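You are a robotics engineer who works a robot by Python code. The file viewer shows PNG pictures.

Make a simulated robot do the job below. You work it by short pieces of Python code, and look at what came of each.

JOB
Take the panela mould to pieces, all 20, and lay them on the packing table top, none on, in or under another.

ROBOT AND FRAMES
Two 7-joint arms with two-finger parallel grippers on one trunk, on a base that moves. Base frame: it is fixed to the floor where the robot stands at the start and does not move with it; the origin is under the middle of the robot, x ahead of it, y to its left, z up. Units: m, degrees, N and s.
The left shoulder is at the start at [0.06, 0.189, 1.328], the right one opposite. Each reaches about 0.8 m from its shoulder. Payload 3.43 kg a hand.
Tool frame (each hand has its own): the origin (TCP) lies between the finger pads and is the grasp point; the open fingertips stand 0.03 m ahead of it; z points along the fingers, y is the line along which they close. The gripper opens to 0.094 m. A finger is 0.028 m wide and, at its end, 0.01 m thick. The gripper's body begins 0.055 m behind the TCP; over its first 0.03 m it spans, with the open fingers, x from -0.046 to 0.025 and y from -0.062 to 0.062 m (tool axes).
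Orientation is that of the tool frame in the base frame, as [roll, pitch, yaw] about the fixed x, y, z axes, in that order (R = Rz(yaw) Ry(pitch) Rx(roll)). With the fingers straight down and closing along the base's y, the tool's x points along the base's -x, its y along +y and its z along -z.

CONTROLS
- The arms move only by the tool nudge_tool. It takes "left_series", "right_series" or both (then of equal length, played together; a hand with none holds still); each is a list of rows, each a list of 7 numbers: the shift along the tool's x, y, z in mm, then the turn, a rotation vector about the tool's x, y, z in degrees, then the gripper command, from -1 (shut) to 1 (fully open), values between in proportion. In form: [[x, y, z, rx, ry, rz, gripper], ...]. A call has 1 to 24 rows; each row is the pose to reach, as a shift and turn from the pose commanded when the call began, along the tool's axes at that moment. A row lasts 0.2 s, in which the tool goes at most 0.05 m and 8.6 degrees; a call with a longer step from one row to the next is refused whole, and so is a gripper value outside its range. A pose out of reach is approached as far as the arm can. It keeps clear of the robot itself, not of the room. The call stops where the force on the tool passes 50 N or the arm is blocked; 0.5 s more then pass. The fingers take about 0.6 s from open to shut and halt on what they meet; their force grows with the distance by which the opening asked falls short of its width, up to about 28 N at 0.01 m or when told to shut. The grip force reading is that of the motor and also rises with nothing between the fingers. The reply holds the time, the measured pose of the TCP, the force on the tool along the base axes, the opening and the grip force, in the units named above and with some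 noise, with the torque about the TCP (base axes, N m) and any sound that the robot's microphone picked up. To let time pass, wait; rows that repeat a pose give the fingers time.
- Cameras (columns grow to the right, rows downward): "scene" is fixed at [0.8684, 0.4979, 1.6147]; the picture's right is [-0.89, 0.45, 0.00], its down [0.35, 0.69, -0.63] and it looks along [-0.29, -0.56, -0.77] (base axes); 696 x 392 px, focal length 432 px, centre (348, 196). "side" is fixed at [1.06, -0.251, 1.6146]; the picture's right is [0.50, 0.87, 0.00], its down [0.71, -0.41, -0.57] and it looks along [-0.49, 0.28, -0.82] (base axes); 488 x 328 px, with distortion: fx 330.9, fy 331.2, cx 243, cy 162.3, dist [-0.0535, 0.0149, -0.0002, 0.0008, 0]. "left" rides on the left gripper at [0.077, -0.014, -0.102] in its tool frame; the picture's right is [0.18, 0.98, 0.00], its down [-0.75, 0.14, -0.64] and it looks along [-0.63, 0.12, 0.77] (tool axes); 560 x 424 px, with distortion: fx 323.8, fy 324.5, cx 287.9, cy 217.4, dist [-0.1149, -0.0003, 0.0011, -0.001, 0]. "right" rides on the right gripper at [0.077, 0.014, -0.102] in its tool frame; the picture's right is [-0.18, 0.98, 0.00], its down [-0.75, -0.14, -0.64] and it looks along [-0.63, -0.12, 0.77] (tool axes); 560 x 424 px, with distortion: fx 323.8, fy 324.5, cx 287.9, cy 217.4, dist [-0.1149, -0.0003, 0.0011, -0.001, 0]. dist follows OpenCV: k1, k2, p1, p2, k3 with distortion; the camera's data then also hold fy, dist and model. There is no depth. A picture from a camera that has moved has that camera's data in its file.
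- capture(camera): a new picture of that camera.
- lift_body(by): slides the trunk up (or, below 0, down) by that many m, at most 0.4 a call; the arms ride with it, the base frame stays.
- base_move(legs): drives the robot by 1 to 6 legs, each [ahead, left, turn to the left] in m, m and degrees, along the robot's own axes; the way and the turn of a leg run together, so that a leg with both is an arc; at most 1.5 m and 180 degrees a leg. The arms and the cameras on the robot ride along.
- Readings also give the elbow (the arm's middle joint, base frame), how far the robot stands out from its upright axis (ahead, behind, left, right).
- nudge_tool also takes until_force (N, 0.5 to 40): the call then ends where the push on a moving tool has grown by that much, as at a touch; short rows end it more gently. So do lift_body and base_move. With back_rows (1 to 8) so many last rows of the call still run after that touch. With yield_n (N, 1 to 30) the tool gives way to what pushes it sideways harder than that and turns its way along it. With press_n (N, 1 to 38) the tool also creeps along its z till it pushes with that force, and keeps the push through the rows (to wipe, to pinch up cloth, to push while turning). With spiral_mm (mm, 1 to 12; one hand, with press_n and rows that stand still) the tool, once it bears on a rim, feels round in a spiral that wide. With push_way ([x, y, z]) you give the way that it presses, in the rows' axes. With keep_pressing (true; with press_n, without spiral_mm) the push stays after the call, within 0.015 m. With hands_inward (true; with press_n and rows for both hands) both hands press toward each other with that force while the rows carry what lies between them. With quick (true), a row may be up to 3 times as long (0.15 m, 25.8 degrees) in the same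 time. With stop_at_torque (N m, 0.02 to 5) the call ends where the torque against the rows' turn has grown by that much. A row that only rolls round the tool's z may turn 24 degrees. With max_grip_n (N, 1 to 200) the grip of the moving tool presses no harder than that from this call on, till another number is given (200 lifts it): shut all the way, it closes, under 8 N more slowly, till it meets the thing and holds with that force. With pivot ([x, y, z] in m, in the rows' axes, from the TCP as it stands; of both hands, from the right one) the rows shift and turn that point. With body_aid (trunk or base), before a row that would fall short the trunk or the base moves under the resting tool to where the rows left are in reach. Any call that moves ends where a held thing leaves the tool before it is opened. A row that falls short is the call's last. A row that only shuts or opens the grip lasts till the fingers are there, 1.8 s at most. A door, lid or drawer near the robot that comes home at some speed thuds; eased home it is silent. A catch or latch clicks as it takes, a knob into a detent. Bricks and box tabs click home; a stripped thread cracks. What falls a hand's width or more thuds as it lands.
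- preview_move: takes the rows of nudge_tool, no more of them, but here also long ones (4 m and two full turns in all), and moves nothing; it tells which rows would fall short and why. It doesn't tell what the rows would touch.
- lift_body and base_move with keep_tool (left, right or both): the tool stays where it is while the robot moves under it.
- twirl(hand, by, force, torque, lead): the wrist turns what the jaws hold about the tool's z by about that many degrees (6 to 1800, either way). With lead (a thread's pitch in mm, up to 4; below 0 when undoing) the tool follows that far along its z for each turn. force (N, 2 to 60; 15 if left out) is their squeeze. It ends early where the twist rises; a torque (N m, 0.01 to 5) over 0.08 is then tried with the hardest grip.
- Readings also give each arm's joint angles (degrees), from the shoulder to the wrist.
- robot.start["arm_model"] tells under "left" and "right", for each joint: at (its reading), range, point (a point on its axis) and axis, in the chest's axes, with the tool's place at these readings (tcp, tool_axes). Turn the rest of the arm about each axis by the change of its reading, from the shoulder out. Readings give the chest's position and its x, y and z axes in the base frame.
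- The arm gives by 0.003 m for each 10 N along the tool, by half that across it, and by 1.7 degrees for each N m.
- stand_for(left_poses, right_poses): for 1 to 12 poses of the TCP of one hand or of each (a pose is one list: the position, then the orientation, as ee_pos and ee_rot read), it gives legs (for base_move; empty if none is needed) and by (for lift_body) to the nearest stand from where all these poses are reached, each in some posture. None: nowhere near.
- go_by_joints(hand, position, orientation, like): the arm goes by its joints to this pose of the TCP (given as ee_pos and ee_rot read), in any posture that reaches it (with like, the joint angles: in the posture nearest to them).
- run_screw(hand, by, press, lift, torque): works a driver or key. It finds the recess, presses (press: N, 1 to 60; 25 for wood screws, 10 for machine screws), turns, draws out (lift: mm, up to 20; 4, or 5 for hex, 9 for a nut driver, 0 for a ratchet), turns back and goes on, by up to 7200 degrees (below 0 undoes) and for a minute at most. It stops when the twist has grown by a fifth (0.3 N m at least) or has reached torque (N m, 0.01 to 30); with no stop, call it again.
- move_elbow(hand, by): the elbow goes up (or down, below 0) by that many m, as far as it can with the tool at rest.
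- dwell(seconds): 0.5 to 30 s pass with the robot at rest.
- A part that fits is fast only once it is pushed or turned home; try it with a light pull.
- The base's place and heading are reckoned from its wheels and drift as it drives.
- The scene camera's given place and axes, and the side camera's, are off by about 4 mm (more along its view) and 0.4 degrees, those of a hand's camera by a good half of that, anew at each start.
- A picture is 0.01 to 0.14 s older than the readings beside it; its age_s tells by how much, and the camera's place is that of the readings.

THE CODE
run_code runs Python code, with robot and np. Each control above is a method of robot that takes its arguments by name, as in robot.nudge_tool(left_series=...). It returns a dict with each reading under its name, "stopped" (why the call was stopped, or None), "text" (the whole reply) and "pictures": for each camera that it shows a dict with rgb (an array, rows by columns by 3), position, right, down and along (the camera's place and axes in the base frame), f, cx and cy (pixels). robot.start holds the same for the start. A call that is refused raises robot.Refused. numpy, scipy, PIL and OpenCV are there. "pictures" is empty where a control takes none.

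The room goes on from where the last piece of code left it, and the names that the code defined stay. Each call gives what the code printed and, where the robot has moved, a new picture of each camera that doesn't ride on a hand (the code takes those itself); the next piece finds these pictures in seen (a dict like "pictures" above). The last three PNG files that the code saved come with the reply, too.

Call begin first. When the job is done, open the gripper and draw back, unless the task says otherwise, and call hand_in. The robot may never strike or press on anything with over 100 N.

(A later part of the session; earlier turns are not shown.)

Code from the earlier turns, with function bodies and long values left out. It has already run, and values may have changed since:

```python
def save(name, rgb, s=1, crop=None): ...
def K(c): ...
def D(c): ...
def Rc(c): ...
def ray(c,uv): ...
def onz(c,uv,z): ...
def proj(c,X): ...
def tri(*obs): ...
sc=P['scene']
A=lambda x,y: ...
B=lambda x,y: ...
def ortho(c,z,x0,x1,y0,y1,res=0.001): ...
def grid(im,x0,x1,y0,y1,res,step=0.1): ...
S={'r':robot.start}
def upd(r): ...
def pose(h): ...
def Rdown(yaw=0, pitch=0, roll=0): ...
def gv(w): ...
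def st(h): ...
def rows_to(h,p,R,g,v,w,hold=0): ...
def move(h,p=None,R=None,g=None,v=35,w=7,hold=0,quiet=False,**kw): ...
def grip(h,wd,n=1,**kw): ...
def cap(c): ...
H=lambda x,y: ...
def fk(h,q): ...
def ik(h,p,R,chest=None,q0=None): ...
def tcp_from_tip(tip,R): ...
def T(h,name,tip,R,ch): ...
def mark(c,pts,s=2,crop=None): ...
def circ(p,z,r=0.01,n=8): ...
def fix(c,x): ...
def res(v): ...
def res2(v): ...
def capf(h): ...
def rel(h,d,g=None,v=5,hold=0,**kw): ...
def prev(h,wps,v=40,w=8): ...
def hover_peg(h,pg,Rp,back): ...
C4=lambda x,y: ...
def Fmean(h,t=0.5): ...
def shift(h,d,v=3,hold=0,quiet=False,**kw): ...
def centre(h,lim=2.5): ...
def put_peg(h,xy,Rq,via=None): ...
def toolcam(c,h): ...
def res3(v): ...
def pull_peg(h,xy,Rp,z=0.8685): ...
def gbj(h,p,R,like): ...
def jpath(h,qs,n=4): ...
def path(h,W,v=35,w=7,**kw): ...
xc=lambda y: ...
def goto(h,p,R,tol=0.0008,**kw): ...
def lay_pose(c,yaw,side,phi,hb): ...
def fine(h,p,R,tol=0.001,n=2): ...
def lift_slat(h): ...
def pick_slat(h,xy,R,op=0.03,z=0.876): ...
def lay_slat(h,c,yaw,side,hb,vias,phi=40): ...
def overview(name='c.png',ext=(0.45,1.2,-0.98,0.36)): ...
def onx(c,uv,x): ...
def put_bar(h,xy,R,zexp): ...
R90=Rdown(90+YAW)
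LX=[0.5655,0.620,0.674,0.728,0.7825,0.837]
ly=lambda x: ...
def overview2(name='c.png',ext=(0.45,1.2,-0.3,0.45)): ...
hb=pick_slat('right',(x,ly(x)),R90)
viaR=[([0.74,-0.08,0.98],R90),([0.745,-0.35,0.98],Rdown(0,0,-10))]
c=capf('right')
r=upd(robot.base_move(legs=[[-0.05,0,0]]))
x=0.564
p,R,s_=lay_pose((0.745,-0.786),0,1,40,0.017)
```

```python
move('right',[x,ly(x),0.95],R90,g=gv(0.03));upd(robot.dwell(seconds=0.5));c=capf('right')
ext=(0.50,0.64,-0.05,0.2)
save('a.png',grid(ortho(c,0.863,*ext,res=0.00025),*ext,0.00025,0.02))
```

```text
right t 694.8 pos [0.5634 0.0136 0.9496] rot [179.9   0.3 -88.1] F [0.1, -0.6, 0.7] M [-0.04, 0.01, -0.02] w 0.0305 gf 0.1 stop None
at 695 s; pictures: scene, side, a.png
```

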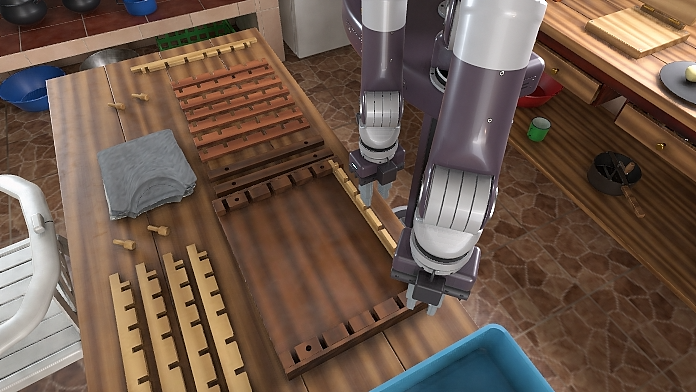

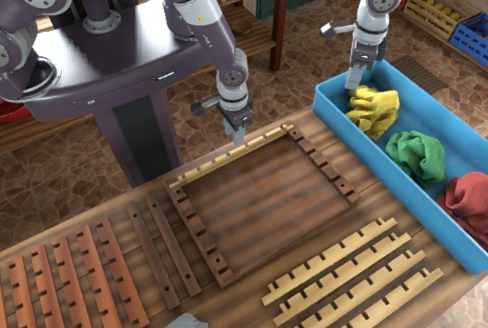

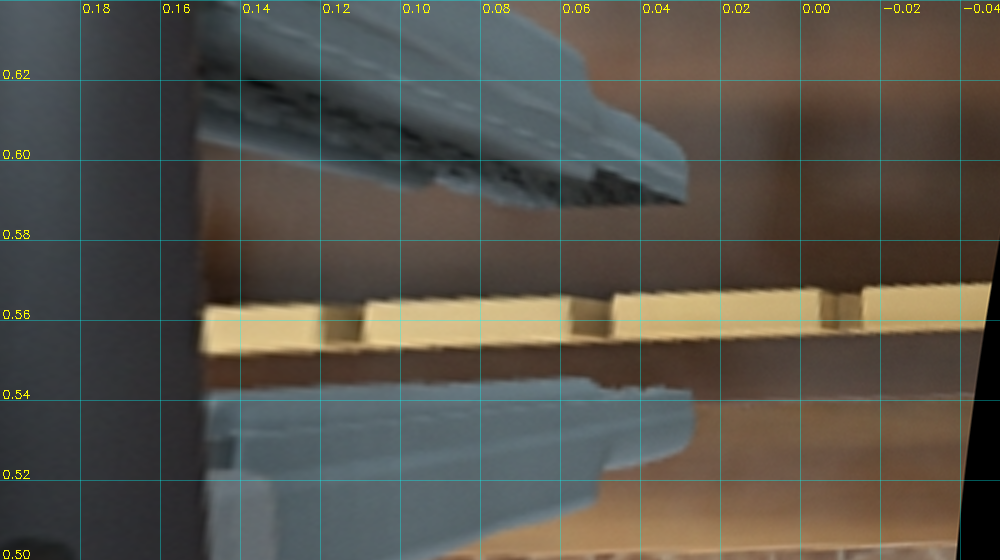

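```python
x=0.5627
hb=pick_slat('right',(x,0.014),R90);print(hb,S['r']['right_joint angles'])
viaR=[([0.72,-0.08,0.98],R90),([0.735,-0.35,0.98],Rdown(0,0,-10))]
if hb: print(lay_slat('right',(0.745,-0.788),0,1,hb,viaR))
overview()
```

```text
right t 697.5 pos [0.5625 0.0136 0.9048] rot [179.8   0.1 -88.3] F [-0.2, -0.4, -0.1] M [-0.01, 0.0, 0.02] w 0.0305 gf 0.1 stop None
right t 699.4 pos [0.5628 0.0126 0.8761] rot [179.8   0.  -88.3] F [0.5, 0.5, 0.6] M [-0.01, 0.03, 0.02] w 0.0305 gf 0.1 stop None
  side force -5.0 [4.9 1.6 0.2] w 0.0094
  side force -4.0 [ 4.  -0.3  2.2] w 0.0094
  side force -2.4 [ 2.4 -0.4  1.9] w 0.0094
  side force -0.4 [ 0.4  0.2 -0.2] w 0.0094
right t 707.0 pos [0.565  0.0137 0.9041] rot [179.9   0.2 -88.2] F [-0.8, -0.5, -1.7] M [0.03, -0.03, 0.03] w 0.0094 gf 27.9 stop None
right t 709.9 pos [0.562  0.0135 0.9626] rot [179.9   0.2 -88.2] F [0.7, 0.4, -0.3] M [0.01, -0.01, 0.02] w 0.0094 gf 27.9 stop None
0.017100000000000004 [-65.7, 50.4, 14.6, 91.6, 0.4, 23.2, -26.6]
every row is in reach
right t 711.7 pos [ 0.7217 -0.0812  0.9835] rot [-180.     0.1  -88.2] F [0.0, 0.6, -0.8] M [-0.03, 0.01, 0.03] w 0.0094 gf 28.7 stop None
  short by 0.0040718546143005295
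right t 723.3 pos [ 0.7456 -0.7796  0.84  ] rot [-140.     0.1 -179.7] F [0.6, -0.3, 0.4] M [0.0, -0.21, -0.07] w 0.0094 gf 28.6 stop stopped in row 10 (right hand): the force on the tool changed by as much as was asked; the commanded pose now lies on the row's line, as far along as the tool got
touch offset [ 0.0006 -0.0005  0.0007] [37.7, 77.1, 31.9, 43.5, -90.2, 30.2, 44.6]
right t 730.3 pos [ 0.7428 -0.7201  0.9407] rot [-140.1   -0.3 -179.6] F [-0.6, -0.1, -0.9] M [-0.03, 0.0, 0.0] w 0.0171 gf 0.1 stop None
True
at 730 s; pictures: scene, side, a.png, c.png
```

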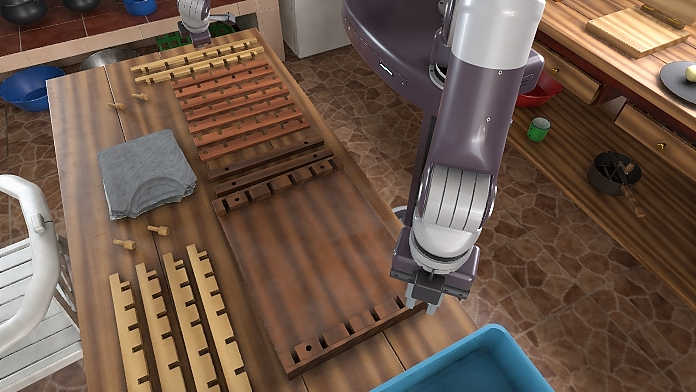

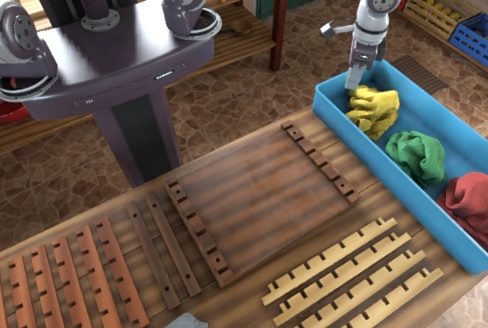

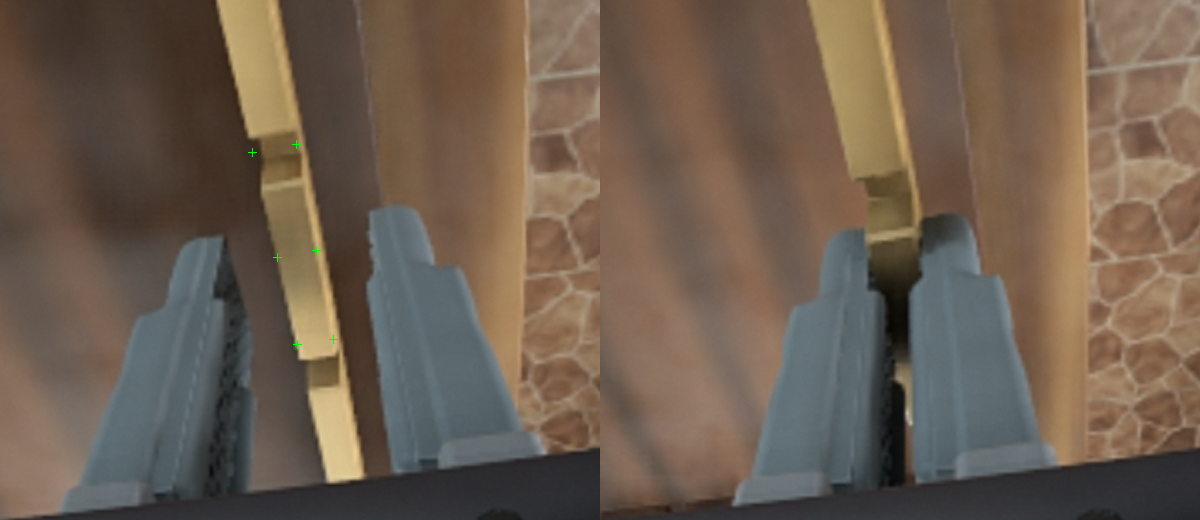

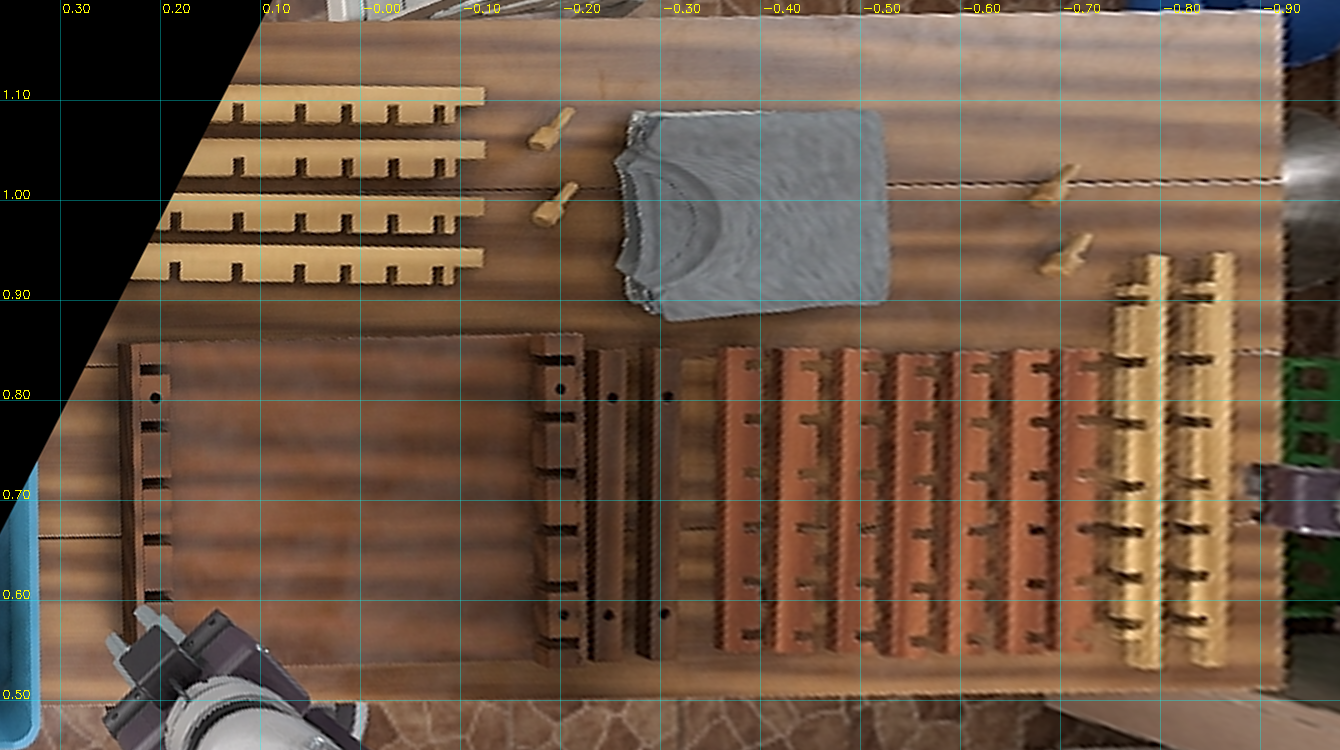

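```python
ims=[]
for y in (-0.72,-0.48,-0.26):
    move('right',[0.70,y,1.04],Rdown(0,-14),g=1,quiet=True);upd(robot.dwell(seconds=0.5));ims.append(capf('right'))
for n,c in zip('abc',ims): save(n+'.png',mark(c,[],2,(0,0,560,290)))
```

```text
right t 734.7 pos [ 0.7037 -0.4792  1.0441] rot [179.7 -13.9 179.9] F [0.4, 0.2, -0.3] M [-0.02, 0.02, -0.01] w 0.0941 gf 0.0 stop None
  short by 0.005580322571321497
right t 737.3 pos [ 0.6956 -0.2599  1.0394] rot [-179.7  -13.9  179.9] F [0.6, 0.2, 0.6] M [0.0, 0.02, 0.01] w 0.0941 gf 0.1 stop None
  short by 0.004441846462902513
at 738 s; pictures: scene, side, a.png, b.png, c.png
```

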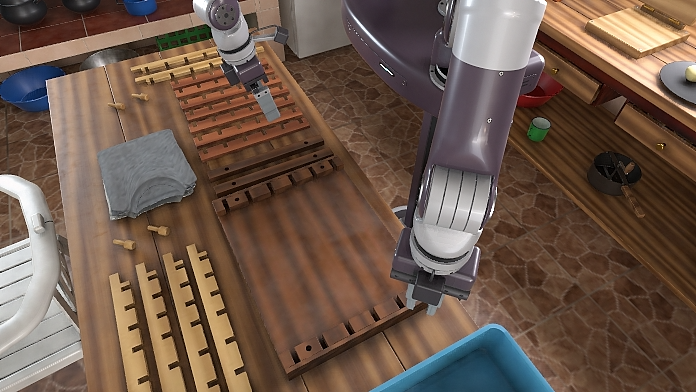

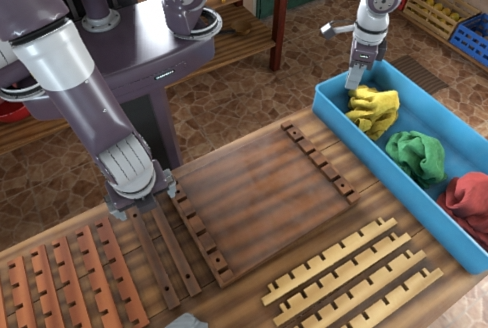

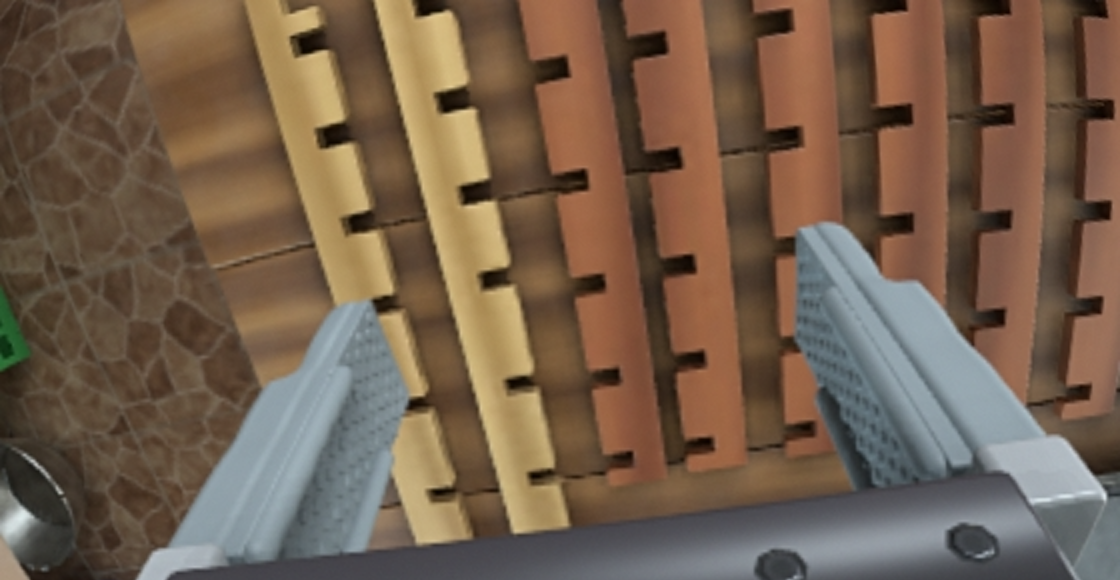

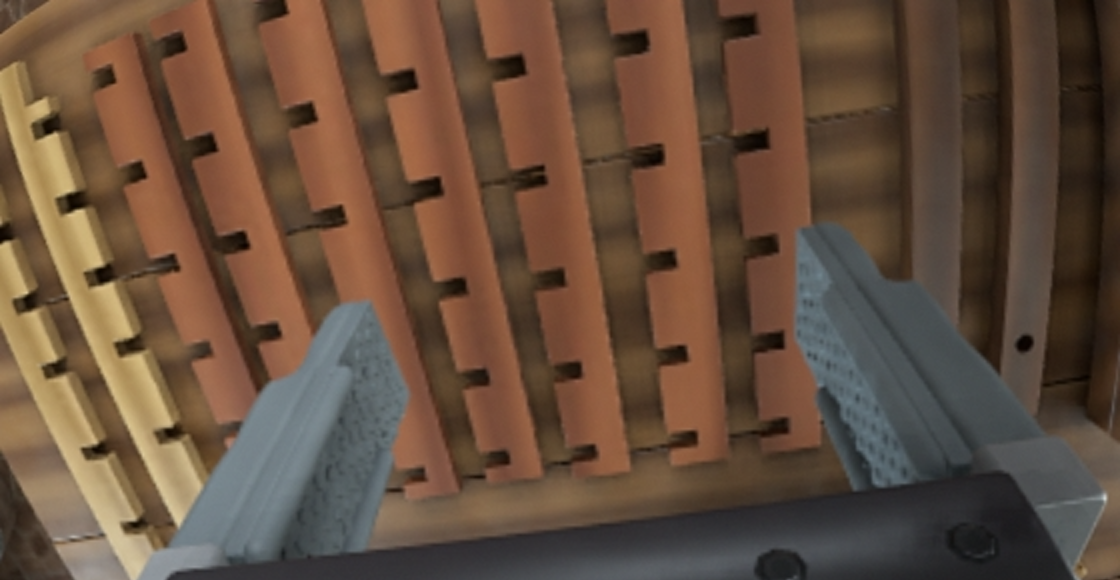

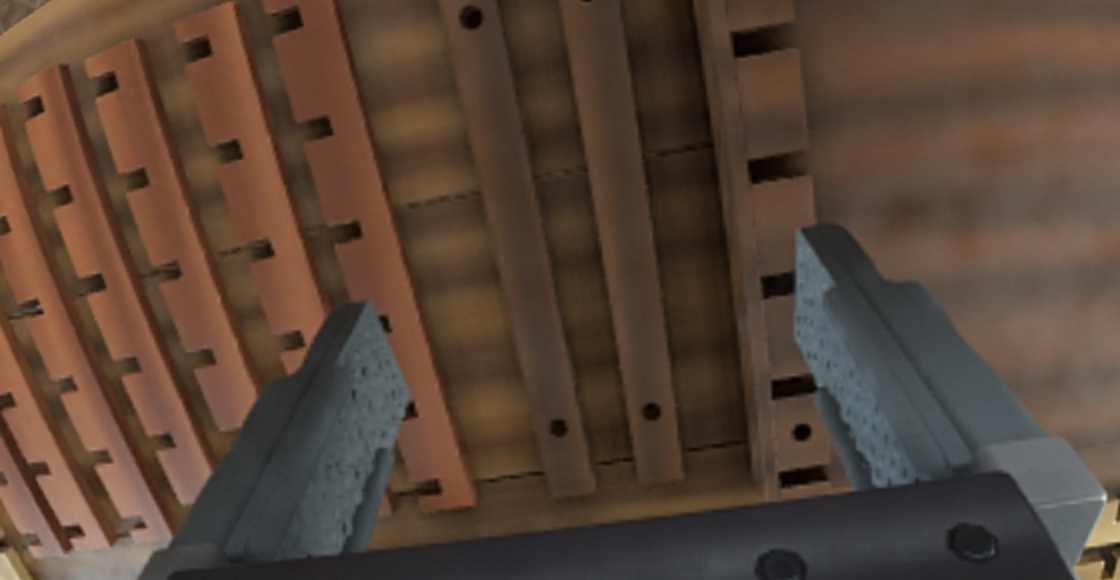

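```python
move('right',[0.64,-0.40,1.10],Rdown(0),g=1,quiet=True)
grip('left',0.094,n=2)
r=upd(robot.lift_body(by=0.06))
r=upd(robot.base_move(legs=[[-0.26,0,0]],until_force=15));print(r['robot x, y, heading'],r['stopped']);st('left');st('right')
p0=pose('right')[0]
move('right',p0+[0.08,0,0.08],Rdown(0,45),quiet=True);v1=capf('right')
move('right',p0,Rdown(0),quiet=True)
save('a.png',np.ascontiguousarray(v1['rgb'][::-1,::-1]),2)
upd(robot.dwell(seconds=3));overview()
save('b.png',np.hstack([np.asarray(sc['rgb']),np.asarray(cap('scene')['rgb'])]))
```

```text
[0.067, -0.1857, 0.2] None
left t 748.1 pos [0.3886 0.2993 1.1408] rot [-180.     0.2 -135.1] F [-0.1, -0.6, -0.2] M [0.0, 0.0, 0.01] w 0.094 gf 0.0 stop None
right t 748.1 pos [ 0.3783 -0.4011  1.1591] rot [-179.8   -0.1 -180. ] F [0.4, -0.4, -0.4] M [-0.02, -0.07, -0.01] w 0.0941 gf 0.0 stop None
right t 749.5 pos [ 0.4283 -0.4007  1.2078] rot [-180.    26.8  179.8] F [0.5, 0.0, -0.1] M [-0.01, 0.02, -0.03] w 0.0941 gf 0.0 stop None
  short by 0.04335723699683835
   ['right hand out of reach, approached as far as the arm can: row 5 (row 5: joint 2 at its end (1 is at the shoulder); short by 0.013 m and 5.0 degrees)']
at 754 s; pictures: scene, side, a.png, c.png, b.png
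```

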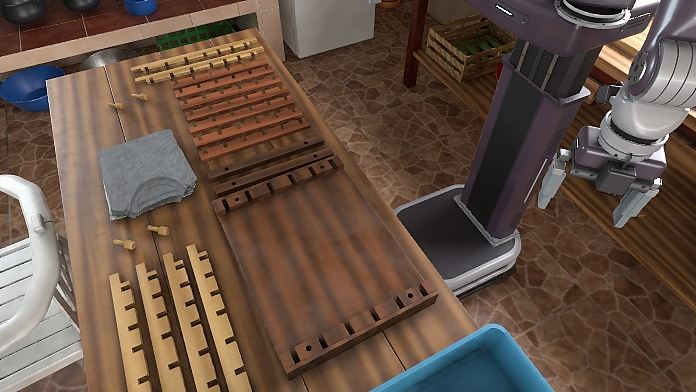

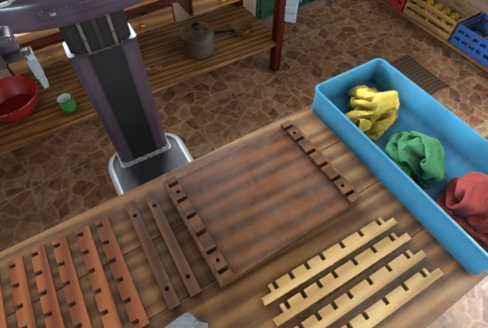

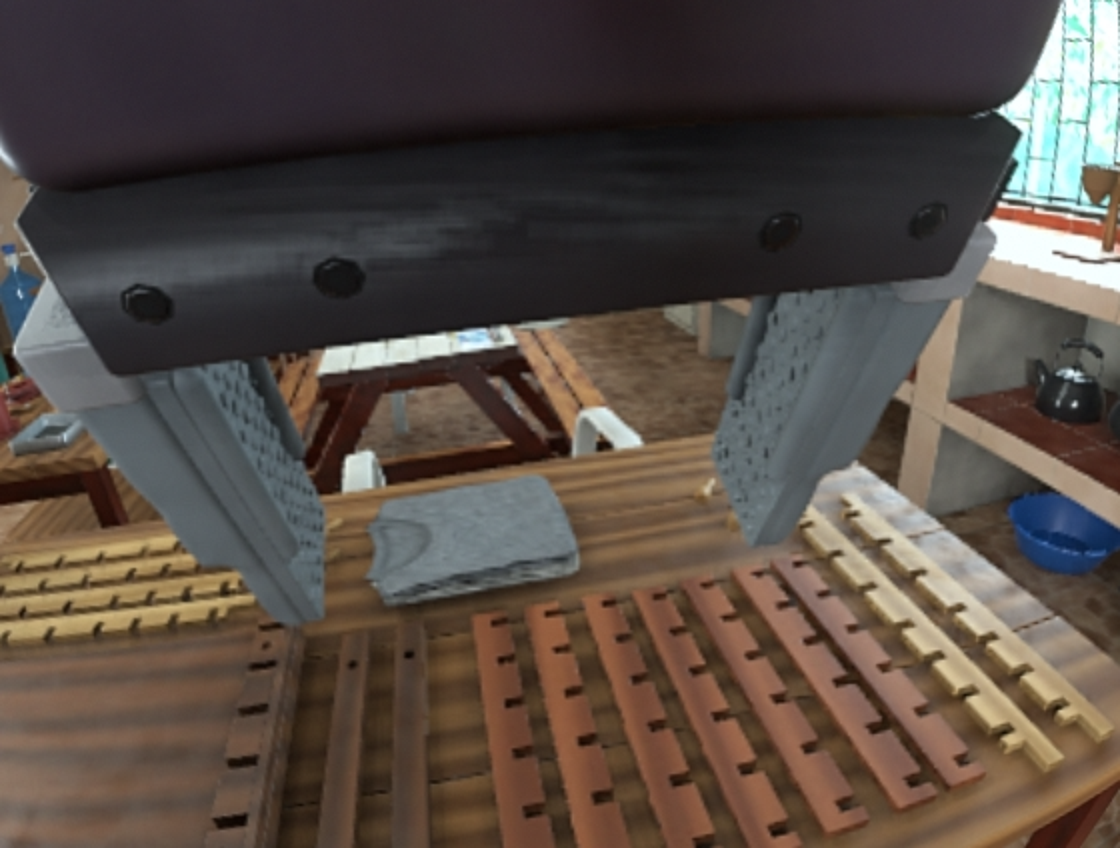

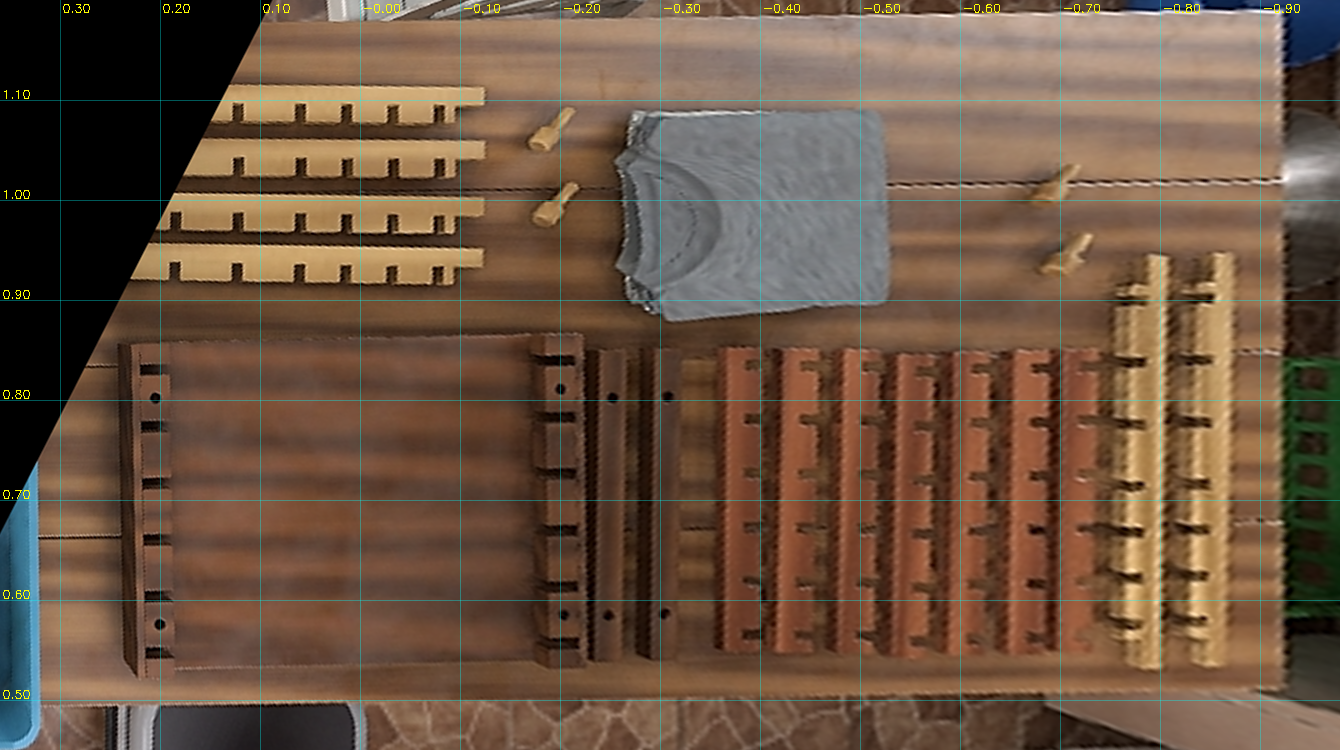

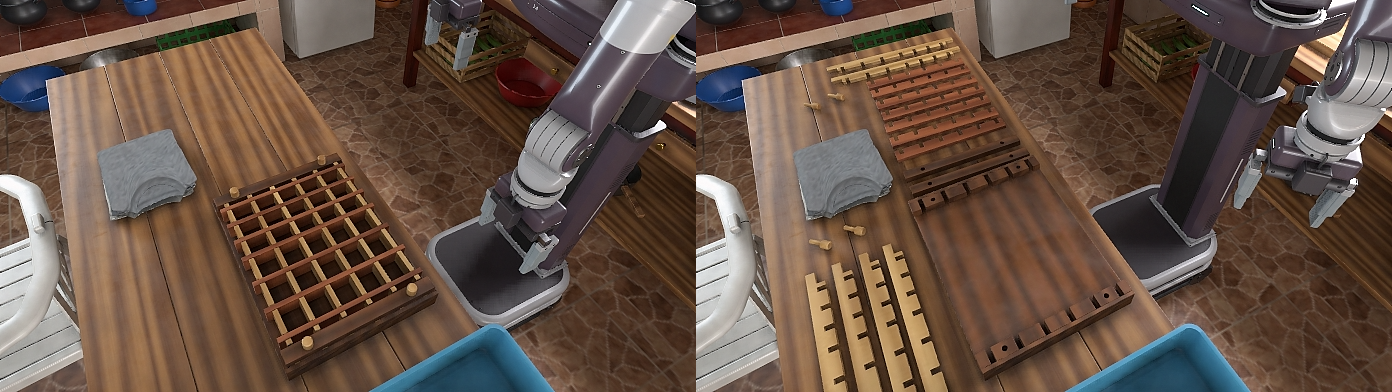

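Request:
hand_in()

```text
Handed in.
```

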